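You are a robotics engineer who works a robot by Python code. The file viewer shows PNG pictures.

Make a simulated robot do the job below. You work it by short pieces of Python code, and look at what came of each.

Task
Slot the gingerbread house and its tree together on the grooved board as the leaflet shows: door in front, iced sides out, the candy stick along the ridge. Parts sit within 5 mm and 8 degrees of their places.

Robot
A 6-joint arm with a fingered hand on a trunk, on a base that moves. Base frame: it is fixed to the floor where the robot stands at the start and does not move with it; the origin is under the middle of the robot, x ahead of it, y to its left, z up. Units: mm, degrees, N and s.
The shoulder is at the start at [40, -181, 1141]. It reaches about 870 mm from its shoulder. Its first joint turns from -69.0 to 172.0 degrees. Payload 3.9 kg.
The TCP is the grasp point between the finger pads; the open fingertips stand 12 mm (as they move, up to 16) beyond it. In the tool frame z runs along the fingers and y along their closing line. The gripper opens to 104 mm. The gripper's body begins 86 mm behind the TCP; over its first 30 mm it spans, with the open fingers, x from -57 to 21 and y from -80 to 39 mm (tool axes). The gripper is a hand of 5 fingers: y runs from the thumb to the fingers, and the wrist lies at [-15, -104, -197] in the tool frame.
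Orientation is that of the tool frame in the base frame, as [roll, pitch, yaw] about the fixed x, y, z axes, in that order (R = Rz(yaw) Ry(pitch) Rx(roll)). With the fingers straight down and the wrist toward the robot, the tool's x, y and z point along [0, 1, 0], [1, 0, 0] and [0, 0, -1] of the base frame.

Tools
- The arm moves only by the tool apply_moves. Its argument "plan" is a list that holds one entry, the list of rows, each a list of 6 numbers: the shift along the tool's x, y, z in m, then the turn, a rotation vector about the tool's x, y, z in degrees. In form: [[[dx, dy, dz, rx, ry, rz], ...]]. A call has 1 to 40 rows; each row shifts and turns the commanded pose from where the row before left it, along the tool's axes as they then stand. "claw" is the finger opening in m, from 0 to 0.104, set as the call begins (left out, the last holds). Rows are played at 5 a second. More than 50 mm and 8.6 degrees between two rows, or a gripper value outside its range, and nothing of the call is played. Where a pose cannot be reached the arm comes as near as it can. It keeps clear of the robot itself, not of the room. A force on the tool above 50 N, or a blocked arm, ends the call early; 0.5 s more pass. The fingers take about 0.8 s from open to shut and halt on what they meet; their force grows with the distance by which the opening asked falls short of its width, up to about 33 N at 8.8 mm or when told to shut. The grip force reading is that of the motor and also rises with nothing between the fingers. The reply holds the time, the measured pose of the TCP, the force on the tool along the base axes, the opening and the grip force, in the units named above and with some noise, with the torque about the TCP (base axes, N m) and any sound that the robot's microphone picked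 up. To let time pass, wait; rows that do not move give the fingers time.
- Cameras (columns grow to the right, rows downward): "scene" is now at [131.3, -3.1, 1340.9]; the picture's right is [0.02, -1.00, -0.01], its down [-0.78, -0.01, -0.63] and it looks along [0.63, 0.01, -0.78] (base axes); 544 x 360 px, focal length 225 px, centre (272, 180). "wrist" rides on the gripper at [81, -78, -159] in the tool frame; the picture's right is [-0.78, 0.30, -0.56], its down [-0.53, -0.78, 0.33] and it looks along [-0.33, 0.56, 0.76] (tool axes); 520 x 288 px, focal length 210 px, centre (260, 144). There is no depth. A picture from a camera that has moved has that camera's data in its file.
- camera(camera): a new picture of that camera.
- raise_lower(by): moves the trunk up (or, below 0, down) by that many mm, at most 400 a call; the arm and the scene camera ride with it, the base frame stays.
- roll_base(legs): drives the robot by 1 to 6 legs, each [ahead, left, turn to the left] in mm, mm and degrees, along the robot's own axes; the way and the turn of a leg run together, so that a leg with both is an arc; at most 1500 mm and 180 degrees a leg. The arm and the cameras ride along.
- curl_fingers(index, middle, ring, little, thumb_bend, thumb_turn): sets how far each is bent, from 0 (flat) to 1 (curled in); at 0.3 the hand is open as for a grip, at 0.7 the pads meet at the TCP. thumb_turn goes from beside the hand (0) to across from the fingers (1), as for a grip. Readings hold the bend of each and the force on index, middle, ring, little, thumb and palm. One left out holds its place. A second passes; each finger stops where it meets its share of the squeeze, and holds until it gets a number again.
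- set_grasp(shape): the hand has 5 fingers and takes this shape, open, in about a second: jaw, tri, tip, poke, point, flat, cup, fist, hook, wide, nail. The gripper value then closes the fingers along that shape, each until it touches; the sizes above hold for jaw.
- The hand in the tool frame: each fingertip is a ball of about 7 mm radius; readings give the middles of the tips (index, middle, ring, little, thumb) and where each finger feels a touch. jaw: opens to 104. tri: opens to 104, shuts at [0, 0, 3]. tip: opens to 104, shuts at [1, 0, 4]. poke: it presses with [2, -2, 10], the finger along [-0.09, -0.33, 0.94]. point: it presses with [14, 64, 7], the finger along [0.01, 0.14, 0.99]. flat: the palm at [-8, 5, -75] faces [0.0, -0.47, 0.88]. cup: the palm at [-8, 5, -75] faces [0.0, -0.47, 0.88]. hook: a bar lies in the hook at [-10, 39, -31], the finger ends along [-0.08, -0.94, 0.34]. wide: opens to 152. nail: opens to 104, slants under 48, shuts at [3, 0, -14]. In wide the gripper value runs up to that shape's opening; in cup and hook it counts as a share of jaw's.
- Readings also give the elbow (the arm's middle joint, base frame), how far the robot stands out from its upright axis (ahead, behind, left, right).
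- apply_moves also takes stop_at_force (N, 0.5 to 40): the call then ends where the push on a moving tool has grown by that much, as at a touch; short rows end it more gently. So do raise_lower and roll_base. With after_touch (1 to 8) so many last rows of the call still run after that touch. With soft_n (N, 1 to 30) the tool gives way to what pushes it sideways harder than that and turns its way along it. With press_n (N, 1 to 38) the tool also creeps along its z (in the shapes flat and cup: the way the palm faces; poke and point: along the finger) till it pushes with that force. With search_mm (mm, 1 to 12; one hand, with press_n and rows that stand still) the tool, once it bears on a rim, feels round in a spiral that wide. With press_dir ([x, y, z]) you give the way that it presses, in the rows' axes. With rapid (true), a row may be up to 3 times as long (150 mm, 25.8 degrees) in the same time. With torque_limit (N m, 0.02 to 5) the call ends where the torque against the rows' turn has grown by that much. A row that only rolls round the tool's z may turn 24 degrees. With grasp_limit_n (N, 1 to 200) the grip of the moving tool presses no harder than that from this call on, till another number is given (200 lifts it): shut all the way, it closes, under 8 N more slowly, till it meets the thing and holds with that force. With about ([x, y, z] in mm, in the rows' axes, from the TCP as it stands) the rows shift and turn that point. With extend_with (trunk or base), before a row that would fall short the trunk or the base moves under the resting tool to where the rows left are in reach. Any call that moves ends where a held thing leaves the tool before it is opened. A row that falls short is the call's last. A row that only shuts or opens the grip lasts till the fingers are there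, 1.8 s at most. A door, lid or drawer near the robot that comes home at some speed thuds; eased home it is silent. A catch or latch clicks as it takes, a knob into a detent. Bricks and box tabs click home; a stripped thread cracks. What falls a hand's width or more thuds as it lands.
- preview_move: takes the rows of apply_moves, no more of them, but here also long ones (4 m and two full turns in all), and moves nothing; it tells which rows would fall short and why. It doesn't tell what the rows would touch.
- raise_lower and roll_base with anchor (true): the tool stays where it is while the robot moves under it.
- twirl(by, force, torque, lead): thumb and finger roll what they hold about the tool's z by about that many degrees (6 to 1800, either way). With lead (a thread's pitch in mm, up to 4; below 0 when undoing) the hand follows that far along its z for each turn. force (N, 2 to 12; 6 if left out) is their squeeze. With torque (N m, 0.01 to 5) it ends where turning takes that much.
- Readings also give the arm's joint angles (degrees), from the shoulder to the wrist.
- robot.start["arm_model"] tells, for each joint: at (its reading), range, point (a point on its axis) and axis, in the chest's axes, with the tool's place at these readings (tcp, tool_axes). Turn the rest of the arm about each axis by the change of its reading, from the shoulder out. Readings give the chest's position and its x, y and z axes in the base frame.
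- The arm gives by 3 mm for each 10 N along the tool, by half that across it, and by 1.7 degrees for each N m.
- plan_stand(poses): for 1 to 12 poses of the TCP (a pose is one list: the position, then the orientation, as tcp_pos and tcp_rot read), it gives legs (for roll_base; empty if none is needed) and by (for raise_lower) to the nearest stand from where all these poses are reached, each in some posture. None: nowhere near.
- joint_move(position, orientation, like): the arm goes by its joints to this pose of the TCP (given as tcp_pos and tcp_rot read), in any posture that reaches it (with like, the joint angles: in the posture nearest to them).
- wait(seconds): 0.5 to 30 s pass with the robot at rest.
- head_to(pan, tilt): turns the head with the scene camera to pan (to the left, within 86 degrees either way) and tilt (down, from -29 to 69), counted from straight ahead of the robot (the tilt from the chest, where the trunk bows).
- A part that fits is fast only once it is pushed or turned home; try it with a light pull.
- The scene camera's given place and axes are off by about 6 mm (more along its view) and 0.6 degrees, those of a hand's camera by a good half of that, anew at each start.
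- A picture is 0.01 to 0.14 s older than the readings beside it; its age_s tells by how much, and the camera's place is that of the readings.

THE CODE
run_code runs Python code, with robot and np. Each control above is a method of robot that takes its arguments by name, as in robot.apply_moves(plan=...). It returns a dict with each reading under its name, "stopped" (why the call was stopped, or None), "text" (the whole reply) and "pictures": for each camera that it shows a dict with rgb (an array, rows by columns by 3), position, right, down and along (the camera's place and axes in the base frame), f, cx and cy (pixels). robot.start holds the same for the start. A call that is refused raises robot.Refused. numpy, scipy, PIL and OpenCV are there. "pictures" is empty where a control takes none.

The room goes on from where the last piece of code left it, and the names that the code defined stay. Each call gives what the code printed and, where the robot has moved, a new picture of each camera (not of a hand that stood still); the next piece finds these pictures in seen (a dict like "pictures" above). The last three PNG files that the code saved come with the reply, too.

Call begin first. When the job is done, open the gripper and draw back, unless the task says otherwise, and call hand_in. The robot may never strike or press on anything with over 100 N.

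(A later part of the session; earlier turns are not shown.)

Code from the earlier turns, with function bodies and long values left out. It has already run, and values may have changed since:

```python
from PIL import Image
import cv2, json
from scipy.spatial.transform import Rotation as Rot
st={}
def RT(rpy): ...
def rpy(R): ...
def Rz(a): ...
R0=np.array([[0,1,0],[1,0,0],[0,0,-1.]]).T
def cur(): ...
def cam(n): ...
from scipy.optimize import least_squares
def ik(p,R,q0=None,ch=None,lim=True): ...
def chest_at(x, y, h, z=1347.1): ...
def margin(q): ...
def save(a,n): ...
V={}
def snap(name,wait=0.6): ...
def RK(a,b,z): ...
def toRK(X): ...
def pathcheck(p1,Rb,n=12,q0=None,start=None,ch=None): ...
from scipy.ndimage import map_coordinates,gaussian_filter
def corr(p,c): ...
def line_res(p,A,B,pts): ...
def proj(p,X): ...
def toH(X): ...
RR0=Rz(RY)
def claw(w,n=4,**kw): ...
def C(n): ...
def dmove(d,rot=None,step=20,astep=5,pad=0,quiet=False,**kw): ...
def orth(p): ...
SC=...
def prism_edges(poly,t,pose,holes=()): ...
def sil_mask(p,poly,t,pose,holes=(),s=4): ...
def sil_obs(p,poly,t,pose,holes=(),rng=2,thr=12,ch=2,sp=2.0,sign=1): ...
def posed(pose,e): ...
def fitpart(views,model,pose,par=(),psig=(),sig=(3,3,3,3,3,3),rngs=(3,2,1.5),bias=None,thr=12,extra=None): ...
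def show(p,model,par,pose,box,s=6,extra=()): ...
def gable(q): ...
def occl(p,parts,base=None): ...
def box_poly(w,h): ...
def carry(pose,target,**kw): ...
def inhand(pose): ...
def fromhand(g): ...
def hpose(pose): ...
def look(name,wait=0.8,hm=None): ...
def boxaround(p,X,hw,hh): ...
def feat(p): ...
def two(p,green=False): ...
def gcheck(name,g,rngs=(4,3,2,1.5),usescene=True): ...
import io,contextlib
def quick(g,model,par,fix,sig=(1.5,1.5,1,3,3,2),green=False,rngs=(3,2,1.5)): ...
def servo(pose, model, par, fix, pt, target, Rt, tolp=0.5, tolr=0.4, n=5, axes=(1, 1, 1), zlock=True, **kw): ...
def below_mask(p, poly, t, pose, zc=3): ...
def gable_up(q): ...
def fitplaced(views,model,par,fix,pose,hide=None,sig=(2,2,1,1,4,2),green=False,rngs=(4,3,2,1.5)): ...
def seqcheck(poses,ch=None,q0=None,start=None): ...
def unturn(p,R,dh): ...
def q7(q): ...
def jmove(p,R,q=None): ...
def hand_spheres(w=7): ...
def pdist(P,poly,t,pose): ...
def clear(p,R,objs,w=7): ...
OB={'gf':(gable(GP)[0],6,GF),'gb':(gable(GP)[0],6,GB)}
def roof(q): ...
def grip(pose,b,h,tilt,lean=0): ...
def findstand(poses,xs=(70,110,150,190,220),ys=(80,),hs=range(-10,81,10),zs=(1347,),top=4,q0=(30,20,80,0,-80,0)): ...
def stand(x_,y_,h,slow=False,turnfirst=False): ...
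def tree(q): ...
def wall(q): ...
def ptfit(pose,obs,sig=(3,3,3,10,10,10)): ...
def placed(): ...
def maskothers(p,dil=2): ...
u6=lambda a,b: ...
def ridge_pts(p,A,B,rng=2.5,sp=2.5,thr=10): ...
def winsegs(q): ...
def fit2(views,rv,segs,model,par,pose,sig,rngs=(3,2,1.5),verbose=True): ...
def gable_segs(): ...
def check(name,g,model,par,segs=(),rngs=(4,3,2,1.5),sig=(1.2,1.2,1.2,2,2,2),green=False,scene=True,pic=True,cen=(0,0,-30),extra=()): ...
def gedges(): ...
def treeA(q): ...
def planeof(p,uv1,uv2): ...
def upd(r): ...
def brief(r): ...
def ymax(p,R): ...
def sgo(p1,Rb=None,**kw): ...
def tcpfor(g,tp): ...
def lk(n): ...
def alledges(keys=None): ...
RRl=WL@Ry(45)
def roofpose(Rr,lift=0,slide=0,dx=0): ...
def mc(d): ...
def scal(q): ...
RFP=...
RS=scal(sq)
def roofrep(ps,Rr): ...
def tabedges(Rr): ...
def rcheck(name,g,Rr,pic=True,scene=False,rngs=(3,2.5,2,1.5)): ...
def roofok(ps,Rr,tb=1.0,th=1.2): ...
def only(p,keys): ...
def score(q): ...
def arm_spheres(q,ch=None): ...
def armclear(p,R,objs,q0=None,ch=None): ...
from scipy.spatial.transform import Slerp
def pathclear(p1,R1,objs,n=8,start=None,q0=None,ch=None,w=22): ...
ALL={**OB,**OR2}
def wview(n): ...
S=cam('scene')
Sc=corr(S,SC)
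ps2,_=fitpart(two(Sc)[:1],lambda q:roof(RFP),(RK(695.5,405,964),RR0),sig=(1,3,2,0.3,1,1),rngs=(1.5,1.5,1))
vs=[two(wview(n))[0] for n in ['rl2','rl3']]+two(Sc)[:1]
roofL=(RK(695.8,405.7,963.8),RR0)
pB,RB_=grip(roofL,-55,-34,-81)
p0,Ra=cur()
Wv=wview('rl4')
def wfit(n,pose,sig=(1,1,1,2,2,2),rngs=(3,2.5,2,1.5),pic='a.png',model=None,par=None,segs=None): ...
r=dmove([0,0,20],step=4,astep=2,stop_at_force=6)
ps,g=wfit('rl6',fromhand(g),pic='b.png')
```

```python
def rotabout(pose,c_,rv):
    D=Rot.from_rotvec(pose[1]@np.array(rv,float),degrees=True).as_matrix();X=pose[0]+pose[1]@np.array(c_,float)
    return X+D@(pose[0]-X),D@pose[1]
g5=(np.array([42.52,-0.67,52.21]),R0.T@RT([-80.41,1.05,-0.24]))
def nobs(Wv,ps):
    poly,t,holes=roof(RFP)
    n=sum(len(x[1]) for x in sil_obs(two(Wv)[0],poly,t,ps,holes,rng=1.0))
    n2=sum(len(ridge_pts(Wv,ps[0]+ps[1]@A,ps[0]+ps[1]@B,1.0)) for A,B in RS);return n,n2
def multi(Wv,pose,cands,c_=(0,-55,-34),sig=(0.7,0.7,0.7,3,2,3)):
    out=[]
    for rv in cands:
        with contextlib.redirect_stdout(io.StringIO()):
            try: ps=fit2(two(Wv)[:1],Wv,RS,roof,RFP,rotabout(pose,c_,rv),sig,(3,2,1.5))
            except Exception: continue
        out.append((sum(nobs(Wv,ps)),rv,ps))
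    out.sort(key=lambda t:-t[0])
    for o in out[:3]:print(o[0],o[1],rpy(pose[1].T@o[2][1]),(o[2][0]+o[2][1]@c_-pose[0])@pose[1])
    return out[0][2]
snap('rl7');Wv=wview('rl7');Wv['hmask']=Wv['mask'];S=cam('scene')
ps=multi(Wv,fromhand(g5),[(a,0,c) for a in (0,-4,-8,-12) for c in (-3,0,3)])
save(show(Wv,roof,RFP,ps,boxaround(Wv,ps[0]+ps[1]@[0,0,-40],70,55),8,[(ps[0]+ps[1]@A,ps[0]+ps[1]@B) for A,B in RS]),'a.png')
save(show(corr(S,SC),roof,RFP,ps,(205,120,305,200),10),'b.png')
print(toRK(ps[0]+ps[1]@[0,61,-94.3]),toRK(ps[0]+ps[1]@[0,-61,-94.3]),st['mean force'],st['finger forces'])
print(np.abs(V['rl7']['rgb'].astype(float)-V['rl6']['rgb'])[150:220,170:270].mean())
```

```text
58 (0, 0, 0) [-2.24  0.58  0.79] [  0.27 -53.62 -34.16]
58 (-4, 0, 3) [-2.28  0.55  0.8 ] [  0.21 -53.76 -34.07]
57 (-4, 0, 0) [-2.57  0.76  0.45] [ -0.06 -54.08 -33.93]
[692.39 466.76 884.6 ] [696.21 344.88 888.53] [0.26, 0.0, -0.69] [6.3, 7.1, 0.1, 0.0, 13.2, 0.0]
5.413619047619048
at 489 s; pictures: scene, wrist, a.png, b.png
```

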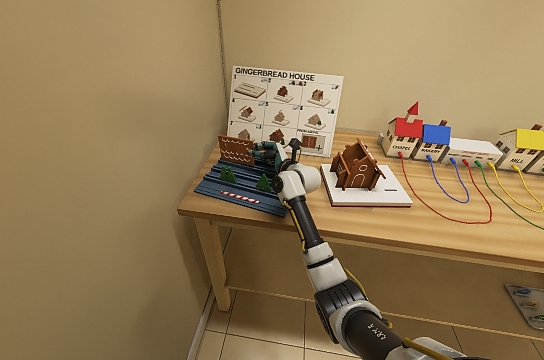

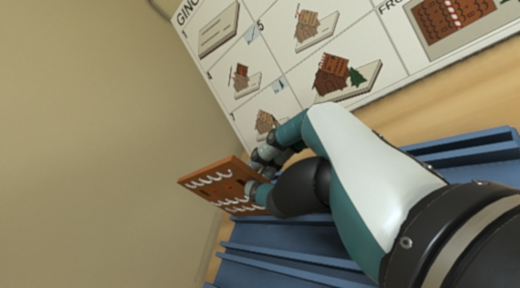

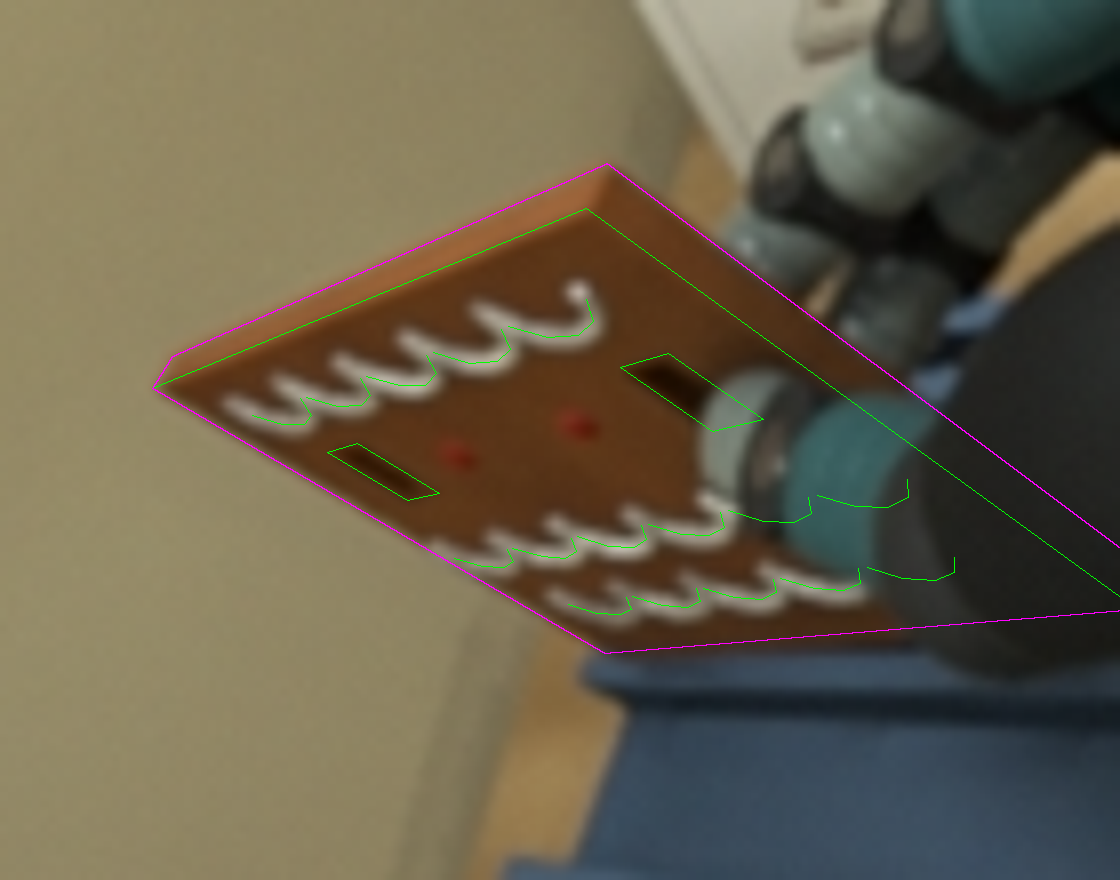

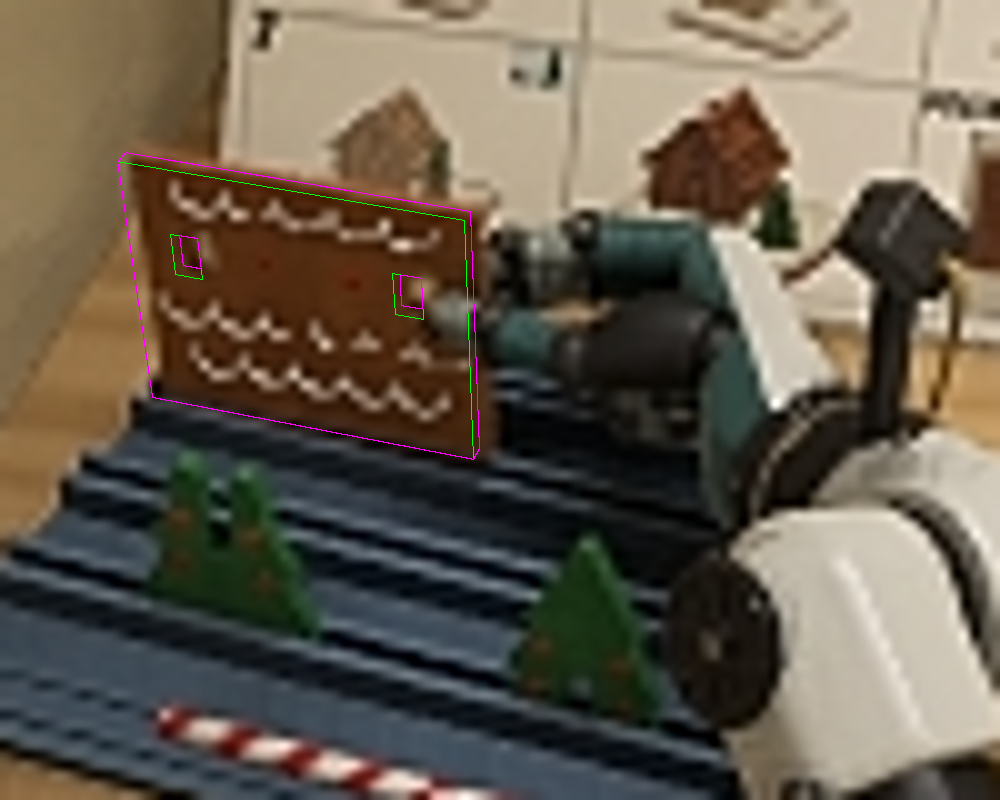

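```python
snap('rl8',2.0);Wv=wview('rl8');Wv['hmask']=Wv['mask'];S=cam('scene')
ps=multi(Wv,fromhand(g5),[(a,0,c) for a in (-2,-4,-8) for c in (-3,0,3)])
p0,Ra=cur();Sc=corr(S,SC)
ex=[]
for t in np.array(st['fingertips'])[[0,1,4]]:
    X=p0+Ra@t
    ex+=[(X+7*(np.cos(a)*Sc['right']+np.sin(a)*Sc['down']),X+7*(np.cos(a+.4)*Sc['right']+np.sin(a+.4)*Sc['down'])) for a in np.arange(0,6.3,.4)]
save(show(Sc,roof,RFP,ps,(210,125,280,175),15,ex),'b.png')
save(np.hstack([np.array(Image.fromarray(V[n]['rgb'][145:225,170:280]).resize((550,400),Image.BICUBIC)) for n in ('rl6','rl7','rl8')]),'a.png')
```

```text
59 (-4, 0, 3) [-2.31  0.73  0.65] [  0.16 -53.75 -34.06]
58 (-2, 0, 0) [-2.36  0.57  0.58] [ -0.17 -54.54 -33.71]
58 (-2, 0, 3) [-2.38  0.55  0.55] [ -0.38 -54.88 -33.52]
at 491 s; pictures: scene, wrist, b.png, a.png
```

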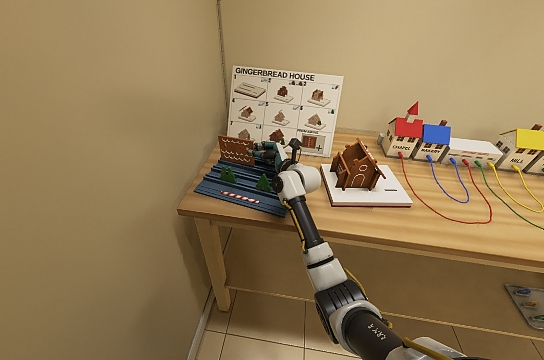

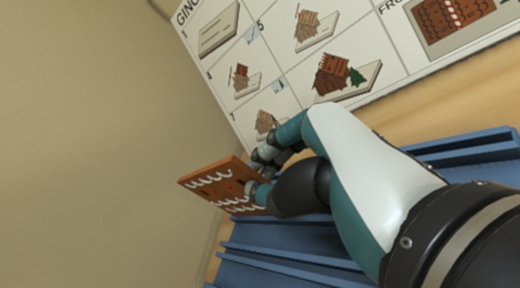

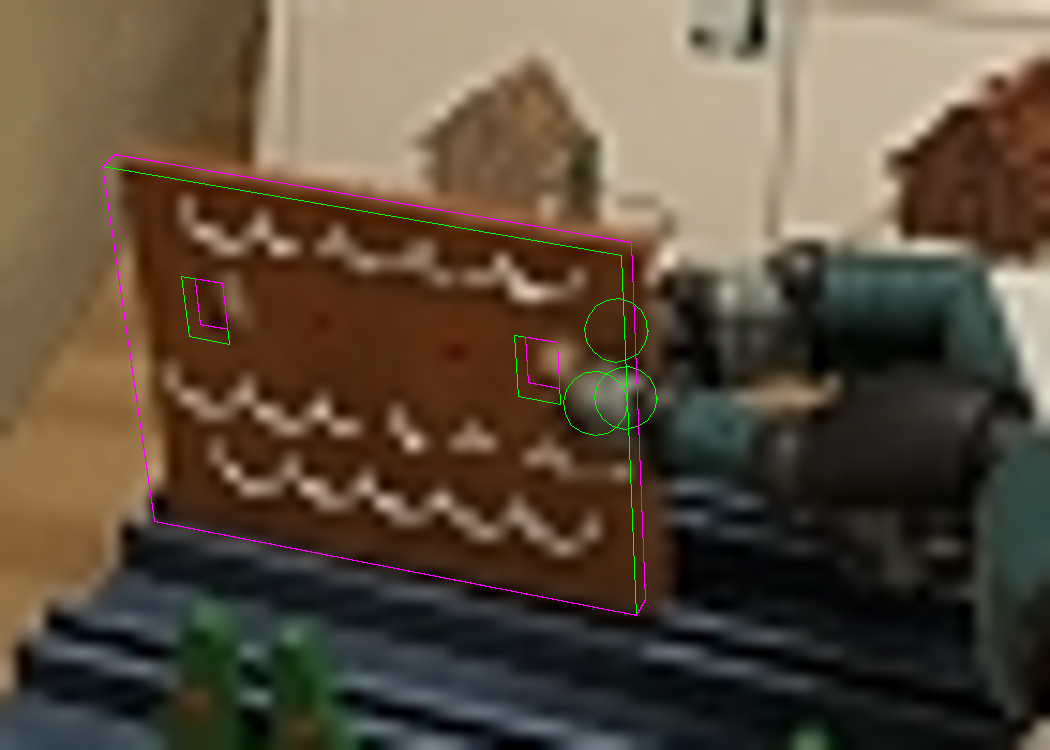

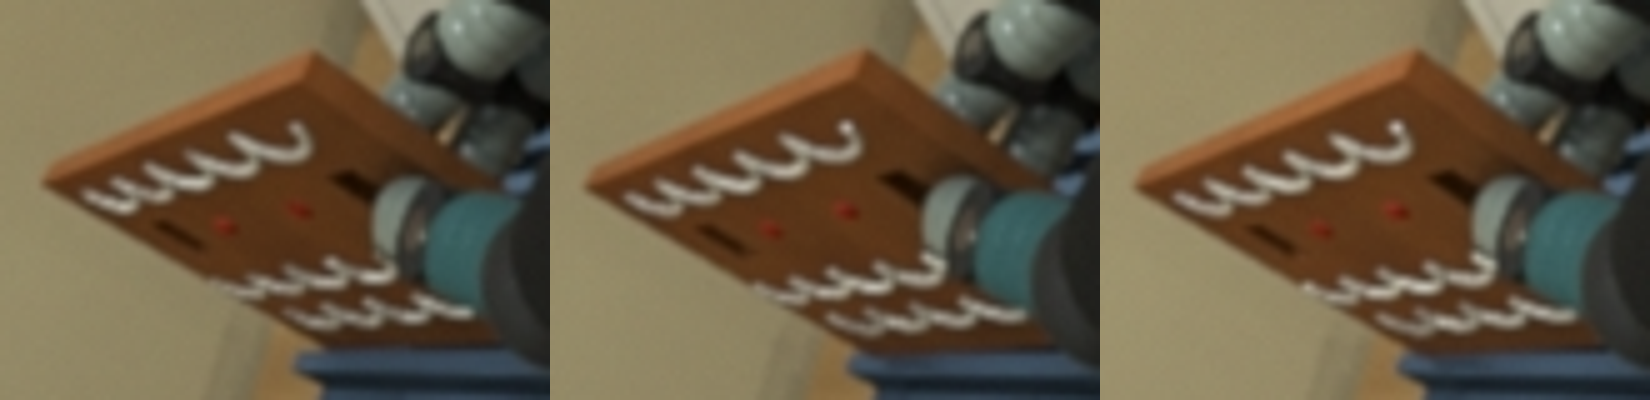

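```python
gL=inhand(ps);print(gL[0],rpy(R0@gL[1]))
pP,RP_=tcpfor(gL,roofpose(RRl,1.5));print(toH(pP),rpy(RP_))
print(clear(pP,RP_,ALL,2))
pH=pP-RRl[:,0]*30
pU=pH+[0,0,40]
for h in (33,27,21,15,9):
    ch=chest_at(2.4,53.5,h,1146)
    out=[]
    for p_ in (pU,pH,pP):
        q,e=ik(p_,RP_,(27,16,113,-16,-83,156),ch,lim=False);out.append((round(margin(q)),round(e,1),q.round()))
    print(h,out)
    print('    ',armclear(pP,RP_,ALL,q0=q,ch=ch))
print(st['chest position'])
```

```text
[40.68 -0.8  55.13] [-82.74   1.81  -0.85]
[-59.84  27.02 100.53] [-99.15 -45.39 -69.48]
{'gf': (5.5, 'index'), 'gb': (85.5, 'index'), 'wr': (41.9, 'index'), 'wl': (16.1, 'middle'), 'rr': (16.3, 'index'), 'treeA': (339.6, 'little'), 'treeB': (226.7, 'little'), 'rails': (172.3, 'little'), 'table': (71.1, 'little'), 'board': (52.8, 'little')}
33 [(-5, np.float64(0.0), array([  20.,   43.,  127.,   -3., -101.,  177.])), (-8, np.float64(0.0), array([ 13.,  41., 125.,  -7., -95., 180.])), (-21, np.float64(0.0), array([  4.,  52., 125.,  -1., -89., 193.]))]
     {'gf': (190, 'drum'), 'gb': (261, 'drum'), 'wr': (223, 'drum'), 'wl': (190, 'drum'), 'rr': (177, 'drum'), 'treeA': (354, 'drum'), 'treeB': (253, 'drum'), 'rails': (213, 'drum'), 'table': (159, 'fore'), 'board': (194, 'drum')}
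27 [(15, np.float64(0.0), array([ 31.,  21., 121., -17., -98., 157.])), (11, np.float64(0.0), array([ 25.,  21., 120., -18., -92., 161.])), (5, np.float64(0.0), array([ 19.,  27., 119., -13., -88., 167.]))]
     {'gf': (192, 'drum'), 'gb': (266, 'drum'), 'wr': (221, 'drum'), 'wl': (190, 'drum'), 'rr': (180, 'drum'), 'treeA': (354, 'drum'), 'treeB': (253, 'drum'), 'rails': (213, 'drum'), 'table': (142, 'fore'), 'board': (194, 'drum')}
21 [(22, np.float64(0.0), array([ 37.,   7., 115., -24., -93., 147.])), (22, np.float64(0.0), array([ 31.,   7., 115., -25., -87., 150.])), (17, np.float64(0.0), array([ 27.,  13., 114., -21., -85., 155.]))]
     {'gf': (192, 'drum'), 'gb': (266, 'drum'), 'wr': (221, 'drum'), 'wl': (190, 'drum'), 'rr': (182, 'drum'), 'treeA': (354, 'drum'), 'treeB': (253, 'drum'), 'rails': (213, 'drum'), 'table': (142, 'fore'), 'board': (194, 'drum')}
15 [(19, np.float64(0.0), array([ 40.,  -4., 110., -30., -88., 141.])), (19, np.float64(0.0), array([ 35.,  -4., 110., -30., -82., 144.])), (24, np.float64(0.0), array([ 32.,   1., 109., -26., -80., 147.]))]
     {'gf': (192, 'drum'), 'gb': (266, 'drum'), 'wr': (221, 'drum'), 'wl': (190, 'drum'), 'rr': (183, 'drum'), 'treeA': (354, 'drum'), 'treeB': (253, 'drum'), 'rails': (210, 'fore'), 'table': (146, 'fore'), 'board': (194, 'drum')}
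9 [(10, np.float64(0.0), array([ 43., -13., 105., -34., -83., 137.])), (10, np.float64(0.0), array([ 37., -13., 104., -34., -77., 139.])), (14, np.float64(0.0), array([ 35.,  -9., 104., -30., -76., 141.]))]
     {'gf': (192, 'drum'), 'gb': (266, 'drum'), 'wr': (221, 'drum'), 'wl': (190, 'drum'), 'rr': (183, 'drum'), 'treeA': (354, 'drum'), 'treeB': (253, 'drum'), 'rails': (209, 'fore'), 'table': (151, 'fore'), 'board': (194, 'drum')}
[6.7, 51.1, 1145.8]
at 491 s; pictures: none, as the robot has not moved
```

```python
p0,Ra=cur()
p1=p0+[-25,0,125]
q1=pathclear(p1,Ra,ALL);print(pathcheck(p1,Ra))
bx,by,bh=st['robot x, y, heading']
D=Rz(22-bh);p2=np.array([bx,by,0])+D@(p1-[bx,by,0]);R2=D@Ra
ch=chest_at(bx,by,22,1146)
print(p2,toH(p2))
pU=pP-RRl[:,0]*45+[0,0,30]
print(toH(pU))
print(pathcheck(pU,RP_,q0=q1,start=(p2,R2),ch=ch,n=20))
def platemin(p,R,g,objs=None):
    ps=(p+R@g[0],R@g[1]);P=np.array([ps[0]+ps[1]@[a,b,h] for a in (-3,3) for b in np.linspace(-61,61,13) for h in np.linspace(-94,0,10)])
    return {k:round(float(pdist(P,*v).min()),1) for k,v in (objs or OB).items()}
sl=Slerp([0,1],Rot.from_matrix([R2,RP_]));q=q1
for t in np.linspace(0,1,9):
    p=p2+(pU-p2)*t;R=sl(t).as_matrix();q,e=ik(p,R,q,ch);print(t,q.round(),min(platemin(p,R,gL).values()),mc(armclear(p,R,ALL,q0=q,ch=ch)),(R@gL[1])[:,0].round(2))
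```

```text
arm (29, 'gf', 'drum', np.float64(0.0)) hand (25.5, 'rails', 'little', np.float64(0.0)) q [ 41.  16. 102.  25. -54.  80.]
(np.float64(38.2), array([ 40.78,  15.79, 102.48,  24.92, -53.72,  80.31]))
[ 740.49   80.36 1074.4 ] [ 30.51 198.71 192.17]
[-59.84  58.84 162.35]
(np.float64(21.2), array([ 36.68,   6.75, 115.9 , -25.9 , -93.8 , 147.04]))
0.0 [ 40.  17. 103.  25. -54.  81.] 150.2 69 [ 0.94 -0.33 -0.02]
0.125 [ 37.  15. 107.  15. -55.  93.] 139.3 95 [ 0.89 -0.44 -0.11]
0.25 [ 35.  14. 110.   6. -58. 104.] 130.7 120 [ 0.82 -0.54 -0.2 ]
0.375 [ 33.  12. 113.  -2. -62. 113.] 119.0 131 [ 0.73 -0.62 -0.29]
0.5 [ 33.  10. 114.  -9. -68. 122.] 106.4 138 [ 0.63 -0.68 -0.39]
0.625 [ 33.   9. 116. -15. -74. 129.] 95.3 144 [ 0.51 -0.72 -0.48]
0.75 [ 34.   7. 116. -20. -80. 135.] 81.0 148 [ 0.39 -0.73 -0.56]
0.875 [ 35.   7. 116. -23. -87. 141.] 67.2 149 [ 0.26 -0.73 -0.64]
1.0 [ 37.   7. 116. -26. -94. 147.] 53.2 148 [ 0.12 -0.7  -0.71]
at 491 s; pictures: none, as the robot has not moved
```

```python
r=sgo(p1,Ra,step=8,astep=2)
def rmulti(n,g,cands=[(a,0,c) for a in (0,-3,-6) for c in (-3,0,3)],wait=1.0):
    snap(n,wait);Wv=wview(n);Wv['hmask']=Wv['mask']
    ps=multi(Wv,fromhand(g),cands)
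    save(show(Wv,roof,RFP,ps,boxaround(Wv,ps[0]+ps[1]@[0,0,-40],70,55),8,[(ps[0]+ps[1]@A,ps[0]+ps[1]@B) for A,B in RS]),'a.png')
    g=inhand(ps);print('in hand',g[0],rpy(R0@g[1]),st['finger forces'])
    print(np.array([(t-g[0])@g[1] for t in np.array(st['fingertips'])[[0,1,4]]]))
    return ps,g
ps,gL=rmulti('rl9',gL)
```

```text
t 494.9 pos [722.6, 220.7, 1075.2] rot [-180.0, -80.8, 79.8] F [0.1, 0.1, -0.2] w 2.2 gf 14.3 ff [6.1, 7.3, 0.0, 0.0, 13.4, 0.2] stop None q [41.1, 15.4, 0.0, 102.8, 24.5, -54.4, 80.3]
55 (0, 0, 0) [-0.53 -0.6   1.  ] [  1.53 -55.48 -34.67]
55 (-3, 0, 0) [-0.51 -0.27  1.07] [  2.3  -53.78 -35.37]
55 (-6, 0, 0) [-0.65 -0.56  0.92] [  1.59 -55.32 -34.67]
in hand [39.48 -0.59 55.11] [-83.23   2.73  -0.13] [6.2, 7.3, 0.0, 0.0, 13.4, 0.0]
[[  6.14 -54.59 -25.  ]
 [  6.11 -55.93 -42.27]
 [-10.75 -55.29 -33.52]]
at 496 s; pictures: scene, wrist, a.png
```

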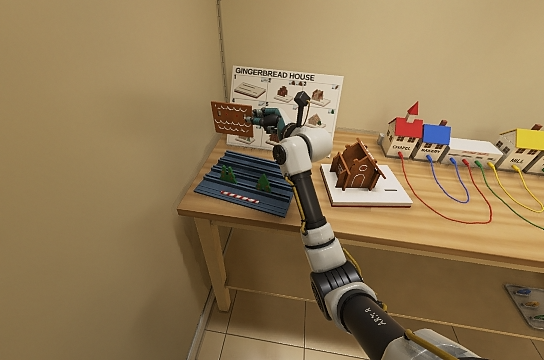

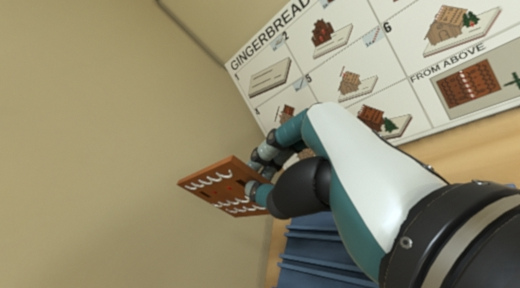

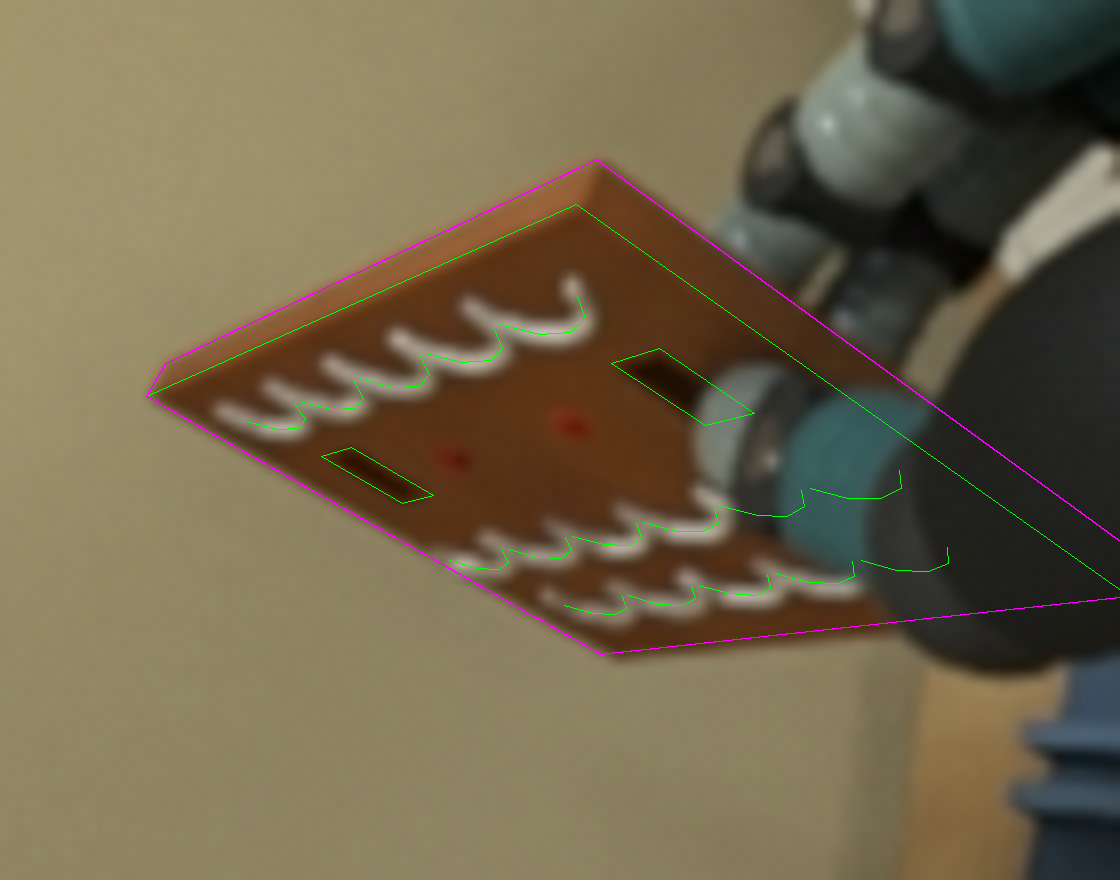

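```python
Wv=wview('rl9');Wv['hmask']=Wv['mask']
ps0=fromhand(gL)
for it in range(3):
    ps0=fit2(two(Wv)[:1],Wv,RS,roof,RFP,ps0,(4,4,4,4,4,4),(4,3,2,1.5))
    g=inhand(ps0);print('in hand',g[0],rpy(R0@g[1]));print(np.array([(t-g[0])@g[1] for t in np.array(st['fingertips'])[[0,1,4]]]))
im=show(Wv,roof,RFP,ps0,boxaround(Wv,ps0[0]+ps0[1]@[0,0,-40],70,55),8,[(ps0[0]+ps0[1]@A,ps0[0]+ps0[1]@B) for A,B in RS])
bx_=boxaround(Wv,ps0[0]+ps0[1]@[0,0,-40],70,55)
poly,t,holes=roof(RFP)
for k,pts in sil_obs(two(Wv)[0],poly,t,ps0,holes,rng=2):
    for u in pts: cv2.circle(im,tuple(((np.array(u)-bx_[:2])*8).astype(int).tolist()),3,(0,255,255),-1)
save(im,'a.png')
```

```text
fit n [33] 20 med 0.07 [-2.28 -3.3   1.33 -0.48 -4.04 -0.54] sd [1.11 2.3  0.79 0.48 1.1  0.56]
in hand [40.41 -2.71 51.57] [-83.56   1.73   3.82]
[[  7.01 -50.99 -27.3 ]
 [  5.78 -52.19 -44.53]
 [-10.43 -51.79 -34.62]]
fit n [33] 18 med 0.06 [-0.5  -0.09  0.34  0.44 -1.33  0.46] sd [0.93 2.   0.76 0.47 0.84 0.51]
in hand [40.7  -3.23 51.43] [-83.08   2.03   5.19]
[[  6.46 -51.17 -27.41]
 [  4.82 -52.49 -44.6 ]
 [-11.15 -51.88 -34.31]]
fit n [31] 18 med 0.06 [ 0.    0.22 -0.01 -0.05 -0.09 -0.08] sd [0.89 1.92 0.77 0.45 0.71 0.48]
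in hand [40.72 -3.23 51.65] [-83.12   1.94   5.27]
[[  6.49 -51.36 -27.45]
 [  4.83 -52.67 -44.64]
 [-11.13 -52.09 -34.33]]
at 496 s; pictures: a.png
```

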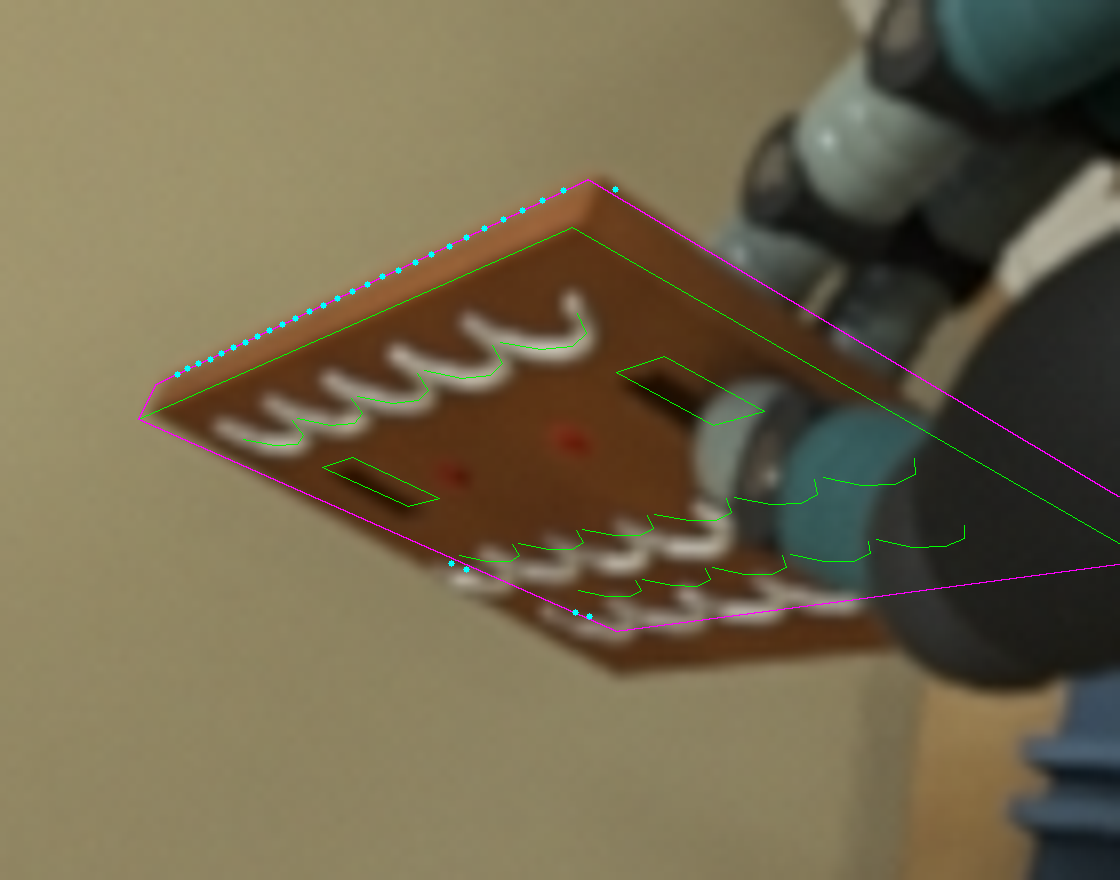

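```python
def isbrown(c): return c[0]>1.38*c[1] and c[0]>1.9*c[2] and c[0]>45
def isgreen(c): return c[1]>1.25*c[0] and c[1]>1.35*c[2]
def edge_ad(p,c_,nn,rng,test):
    img=p['rgb'].astype(float);ss=np.arange(-rng-2.5,rng+2.51,0.25);P=c_+ss[:,None]*nn
    if P.min()<2 or P[:,0].max()>img.shape[1]-2 or P[:,1].max()>img.shape[0]-2: return None
    if 'mask' in p and p['mask'][int(c_[1]),int(c_[0])]: return None
    pr_=np.stack([map_coordinates(img[...,k],[P[:,1]-.5,P[:,0]-.5],order=1) for k in range(3)],1)
    best=None
    for i in range(10,len(ss)-10):
        ci=pr_[i-9:i-5].mean(0);co=pr_[i+6:i+10].mean(0)
        if not test(ci) or test(co): continue
        d=co-ci;n=np.linalg.norm(d)
        if n<22:continue
        gr=(pr_[i+2]-pr_[i-2])@d/n
        if best is None or gr>best[0]:best=(gr,i,ci,d,n)
    if best is None or best[1] in (10,len(ss)-11):return None
    gr,i,ci,d,n=best;f=(pr_[i-6:i+7]-ci)@d/n**2
    k=np.where((f[:-1]<0.5)&(f[1:]>=0.5))[0]
    if len(k)!=1:return None
    k=k[0];s=ss[i-6+k]+0.25*(0.5-f[k])/(f[k+1]-f[k]);return c_+s*nn
def sil_ad(p,poly,t,pose,holes=(),rng=2,test=isbrown,sp=2.0):
    m=sil_mask(p,poly,t,pose,holes);ob=[]
    def inside(u):
        i,j=int(u[1]*4),int(u[0]*4)
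        return m[i,j] if 0<=i<m.shape[0] and 0<=j<m.shape[1] else 1
    for k,(A,B) in enumerate(prism_edges(poly,t,pose,holes)):
        a,b=proj(p,A),proj(p,B);L=np.linalg.norm(b-a)
        if L<2.5 or L>2000:continue
        d=(b-a)/L;nn=np.array([-d[1],d[0]]);n=max(1,int((L-2.4)/sp));pts=[]
        for tt in (np.linspace(1.2/L+0.02,0.98-1.2/L,n) if n>1 else [0.5]):
            c_=proj(p,A+(B-A)*tt)
            for sg in(1,-1):
                if inside(c_-sg*0.5*nn) and inside(c_-sg*2*nn) and not any(inside(c_+sg*o*nn) for o in(0.4,1.2,2.2)):
                    u=edge_ad(p,c_,sg*nn,rng,test)
                    if u is not None:pts.append(u)
        if pts:ob.append((k,np.array(pts)))
    return ob
def fit3(views,rv,segs,model,par,pose,sig,rngs=(3,2,1.5),test=isbrown,extra=None,verbose=True):
    poly,t,holes=model(par);z=np.zeros(6);sg=np.array(sig,float)
    for rg in rngs:
        ps=posed(pose,z);ob=[sil_ad(p,poly,t,ps,holes,rng=rg if p['rgb'].shape[1]==520 else min(rg,2),test=test) for p in views]
        ro=[(A,B,ridge_pts(rv,ps[0]+ps[1]@A,ps[0]+ps[1]@B,min(rg,2))) for A,B in segs] if rg<=2 else [];ro=[o for o in ro if len(o[2])]
        def f(z):
            ps=posed(pose,z);E=prism_edges(poly,t,ps,holes)
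            return np.concatenate([line_res(p,*E[k],pts) for p,o in zip(views,ob) for k,pts in o]+[line_res(rv,ps[0]+ps[1]@A,ps[0]+ps[1]@B,pts) for A,B,pts in ro]+[z/sg*0.5]+([extra(ps)] if extra else []))
        s=least_squares(f,z,loss='cauchy',f_scale=0.5);z=s.x
    if verbose:print('fit n',[sum(len(x[1]) for x in o) for o in ob],sum(len(o[2]) for o in ro),'med',round(np.median(np.abs(s.fun)),2),z,'sd',np.sqrt(np.diag(np.linalg.inv(s.jac.T@s.jac)))*0.5)
    OBS[:]=ob
    return posed(pose,z)
OBS=[]
def showfit(p,model,par,ps,cen,hw,hh,s,segs=(),ob=(),extra=()):
    bx_=boxaround(p,ps[0]+ps[1]@np.array(cen,float),hw,hh)
    im=show(p,model,par,ps,bx_,s,[(ps[0]+ps[1]@A,ps[0]+ps[1]@B) for A,B in segs]+list(extra))
    for k,pts in ob:
        for u in pts: cv2.circle(im,tuple(((np.array(u)-bx_[:2])*s).astype(int).tolist()),2,(0,255,255),-1)
    return im
def ghand(ps):
    g=inhand(ps);print('in hand',g[0],rpy(R0@g[1]),'tips',np.array([(t-g[0])@g[1] for t in np.array(st['fingertips'])[[0,1,4]]]).round(1).tolist());return g
Wv=C('rl9');Wv['hmask']=wview('rl9')['mask']
ps0=fit3([Wv],Wv,RS,roof,RFP,fromhand(gL),(4,4,4,4,4,4),(3,3,2,1.5));g=ghand(ps0)
save(showfit(Wv,roof,RFP,ps0,(0,0,-40),70,55,8,RS,OBS[0]),'a.png')
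Sc=corr(seen['scene'],SC)
save(showfit(Sc,roof,RFP,ps0,(0,0,-40),35,25,14),'b.png')
```

```text
fit n [88] 24 med 0.11 [-2.08 -5.08  1.49 -0.63  0.24 -0.7 ] sd [0.67 1.17 0.49 0.2  0.23 0.18]
in hand [40.36 -2.42 49.8 ] [-83.88   2.06  -0.45] tips [[8.9, -49.1, -27.0], [9.0, -50.3, -44.3], [-7.9, -49.9, -35.6]]
at 496 s; pictures: a.png, b.png
```

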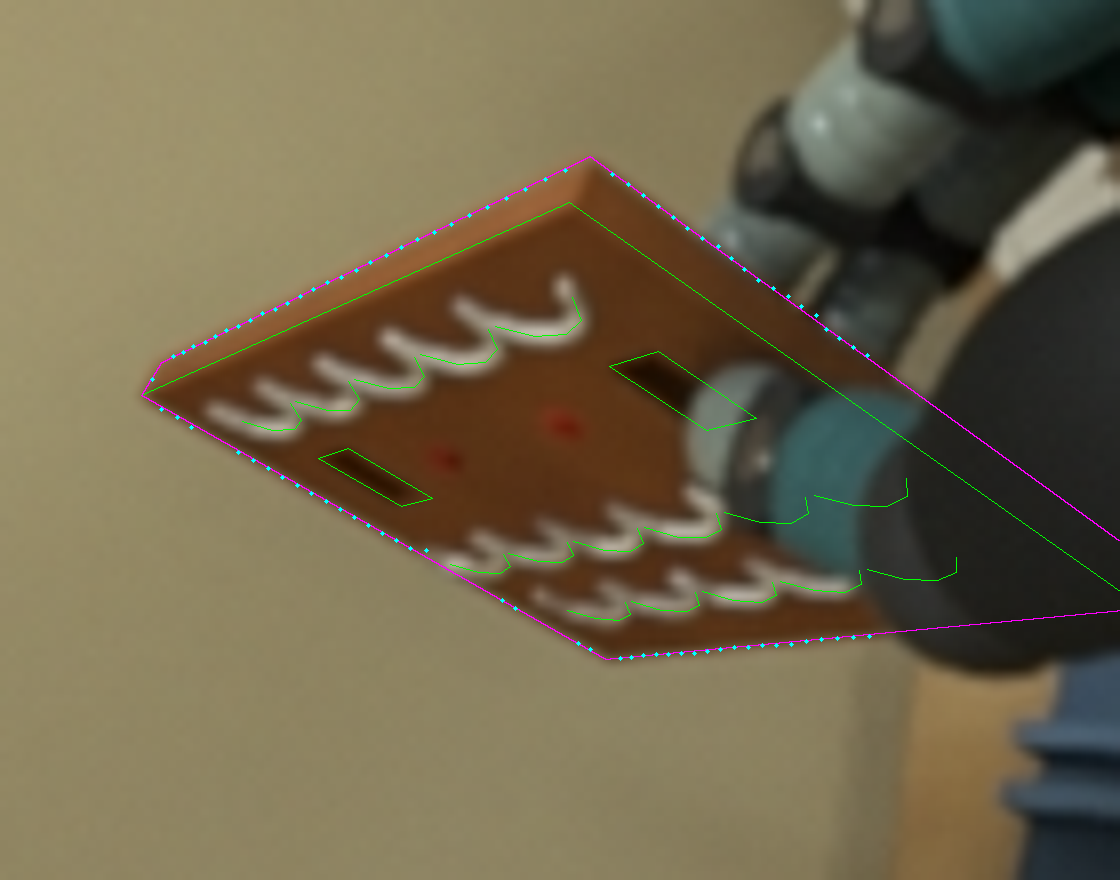

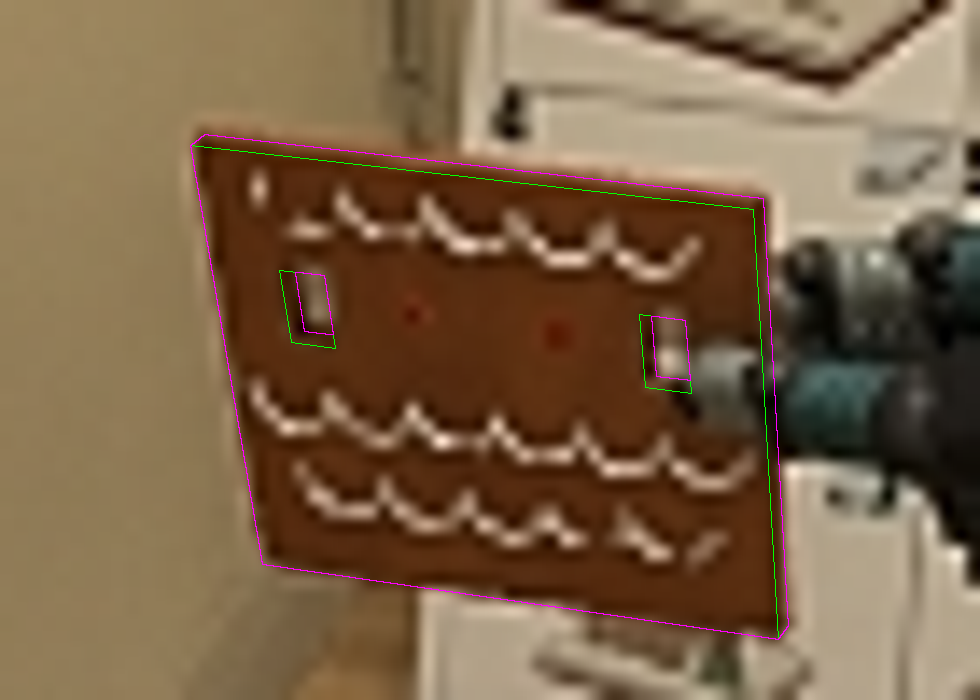

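```python
gL=g
for n in ['rl2','rl3','rl4','rl5']:
    Wv=C(n);Wv['hmask']=wview(n)['mask']
    ps=fit3([Wv],Wv,RS,roof,RFP,(RK(695,402,964),RR0),(3,3,2,0.3,1.5,1.5),(3,2,1.5));print(n,toRK(ps[0]),rpy(RR0.T@ps[1]))
save(showfit(Wv,roof,RFP,ps,(0,0,-40),70,55,8,RS,OBS[0]),'a.png')
```

```text
fit n [68] 36 med 0.09 [ 0.21  1.38 -0.32  0.13 -0.14  0.26] sd [0.61 1.37 0.61 0.24 0.23 0.2 ]
rl2 [695.21 403.38 963.68] [ 0.13 -0.14  0.26]
fit n [71] 27 med 0.08 [ 0.11  2.74  0.87  0.27 -0.26  0.32] sd [0.62 1.27 0.6  0.25 0.23 0.22]
rl3 [695.11 404.74 964.87] [ 0.27 -0.26  0.32]
fit n [70] 30 med 0.07 [-0.16  2.16 -0.32  0.23 -0.39  0.34] sd [0.61 1.29 0.56 0.25 0.26 0.21]
rl4 [694.84 404.16 963.68] [ 0.23 -0.39  0.34]
fit n [66] 30 med 0.07 [ 1.14  1.86 -0.33  0.16  0.34  0.59] sd [0.64 1.35 0.58 0.24 0.27 0.22]
rl5 [696.14 403.86 963.67] [0.16 0.34 0.59]
at 496 s; pictures: a.png
```

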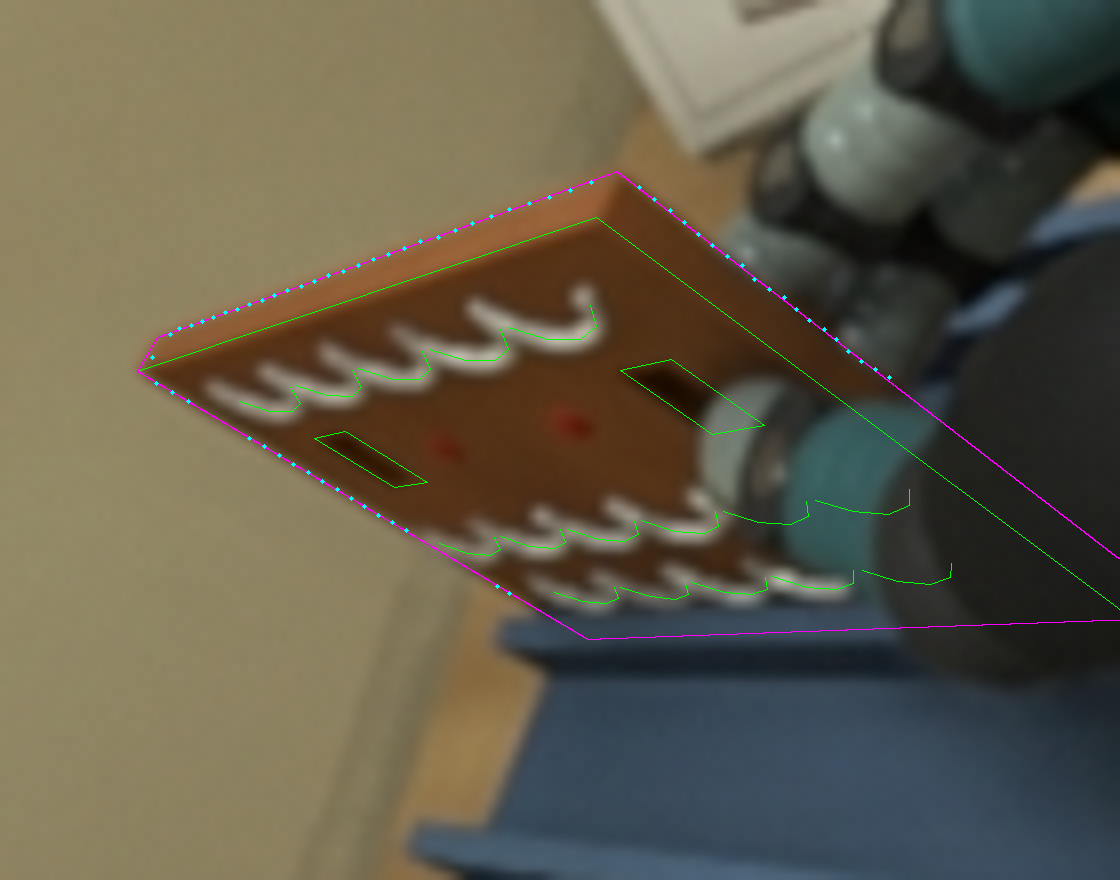

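```python
r=stand(bx,by,22,slow=True)
def tipcon(w=0.3):
    T_=np.array(st['fingertips'])[[0,1,4]];p0,Ra=cur();X=p0+T_@Ra.T
    def ex(ps):
        a=(X-ps[0])@ps[1][:,0];return np.array([((a[0]+a[1])/2+a[2])/2/w*0.5,(a[0]-a[1])/0.6*0.5])
    return ex
def rfit(n,g,cands=((0,0,0),),wait=1.0,sig=(2,2,2,4,3,4),pic=True):
    snap(n,wait);Wv=C(n);Wv['hmask']=wview(n)['mask'];out=[]
    for rv in cands:
        ps=fit3([Wv],Wv,RS,roof,RFP,rotabout(fromhand(g),(0,-51,-35),rv),sig,(3,3,2,1.5),extra=tipcon(),verbose=len(cands)==1)
        out.append((sum(nobs3(Wv,ps)),ps,list(OBS)))
    out.sort(key=lambda t:-t[0]);n_,ps,ob=out[0];print([o[0] for o in out]);g=ghand(ps)
    if pic:save(showfit(Wv,roof,RFP,ps,(0,0,-40),70,55,8,RS,ob[0]),'a.png')
    return ps,g
def nobs3(Wv,ps):
    poly,t,holes=roof(RFP)
    n=sum(len(x[1]) for x in sil_ad(Wv,poly,t,ps,holes,rng=1.0))
    n2=sum(len(ridge_pts(Wv,ps[0]+ps[1]@A,ps[0]+ps[1]@B,1.0)) for A,B in RS);return n,n2
ps,gL=rfit('rl10',gL);print(hpose(ps))
```

```text
t 497.9 pos [742.5, 79.2, 1074.1] rot [179.9, -80.7, 69.0] F [-0.5, -0.1, -0.5] w 2.2 gf 14.7 ff [6.1, 7.4, 0.1, 0.0, 13.4, 0.0] stop None q [41.1, 15.5, 0.0, 102.8, 24.6, -54.3, 80.2]
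[1.4, 54.1, 21.6]
fit n [89] 24 med 0.18 [ 0.39  0.63  0.85  0.03 -0.02  0.01] sd [0.33 0.58 0.26 0.26 0.19 0.11]
[108]
in hand [41.27 -2.04 50.35] [-83.85   2.07  -0.43] tips [[8.5, -49.8, -27.8], [8.6, -50.9, -45.1], [-8.3, -50.6, -36.4]]
(array([ 59.17, 246.06, 225.47]), array([ -3.13,   0.74, -29.25]))
at 499 s; pictures: scene, wrist, a.png
```

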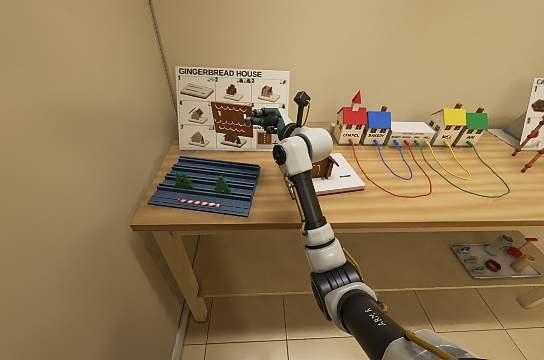

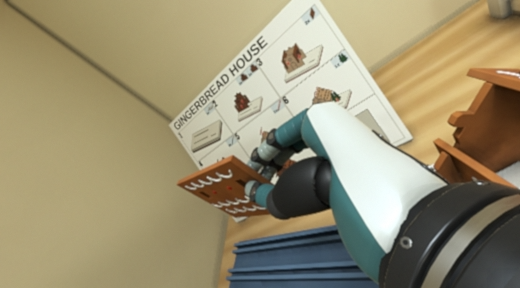

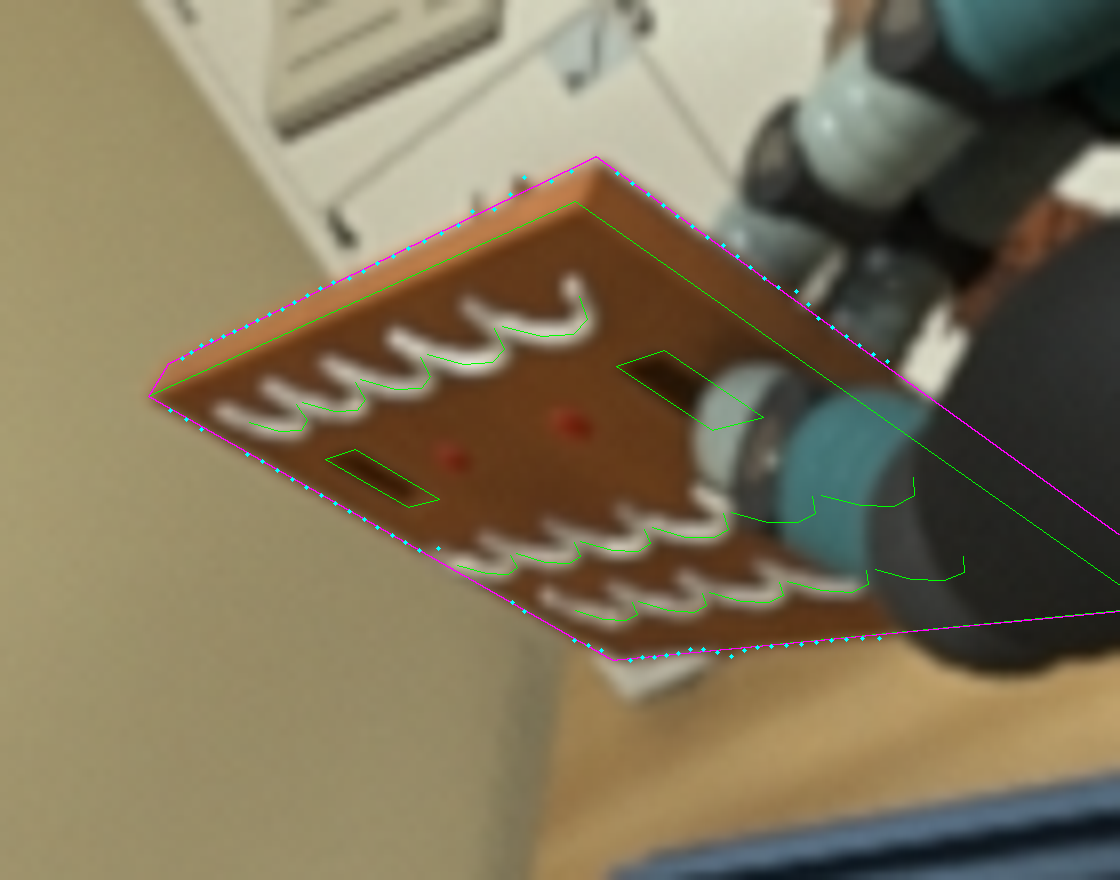

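```python
pP,RP_=tcpfor(gL,roofpose(RRl,1.5));pU=pP-RRl[:,0]*45+[0,0,25]
p2,R2=cur();sl=Slerp([0,1],Rot.from_matrix([R2,RP_]))
pm=p2+(pU-p2)*0.55;Rm=sl(0.55).as_matrix()
print(pathcheck(pm,Rm),platemin(pm,Rm,gL))
r=sgo(pm,Rm,step=8,astep=3)
ps,gL=rfit('rl11',gL,cands=[(0,0,0),(0,0,-3),(0,0,-6),(0,0,3)]);print(hpose(ps))
```

```text
(np.float64(30.7), array([ 32.8 ,   8.51, 113.31, -12.45, -68.27, 124.85])) {'gf': 97.7, 'gb': 115.1, 'wr': 184.8, 'wl': 106.6, 'rr': 127.9}
t 502.2 pos [708.5, -3.1, 1054.0] rot [-93.9, -65.7, -48.0] F [0.2, -0.1, -0.9] w 2.0 gf 14.0 ff [6.1, 6.9, 0.0, 0.0, 12.9, 0.0] stop None q [32.9, 7.6, 0.0, 113.9, -13.1, -68.7, 124.3]
[98, 98, 97, 54]
in hand [41.34 -0.4  50.75] [-84.34   0.93  -1.35] tips [[8.3, -49.7, -28.2], [8.6, -50.7, -45.5], [-8.4, -50.8, -37.0]]
(array([ 37.92, 131.82, 208.62]), array([  4.19,  25.51, -61.55]))
at 503 s; pictures: scene, wrist, a.png
```

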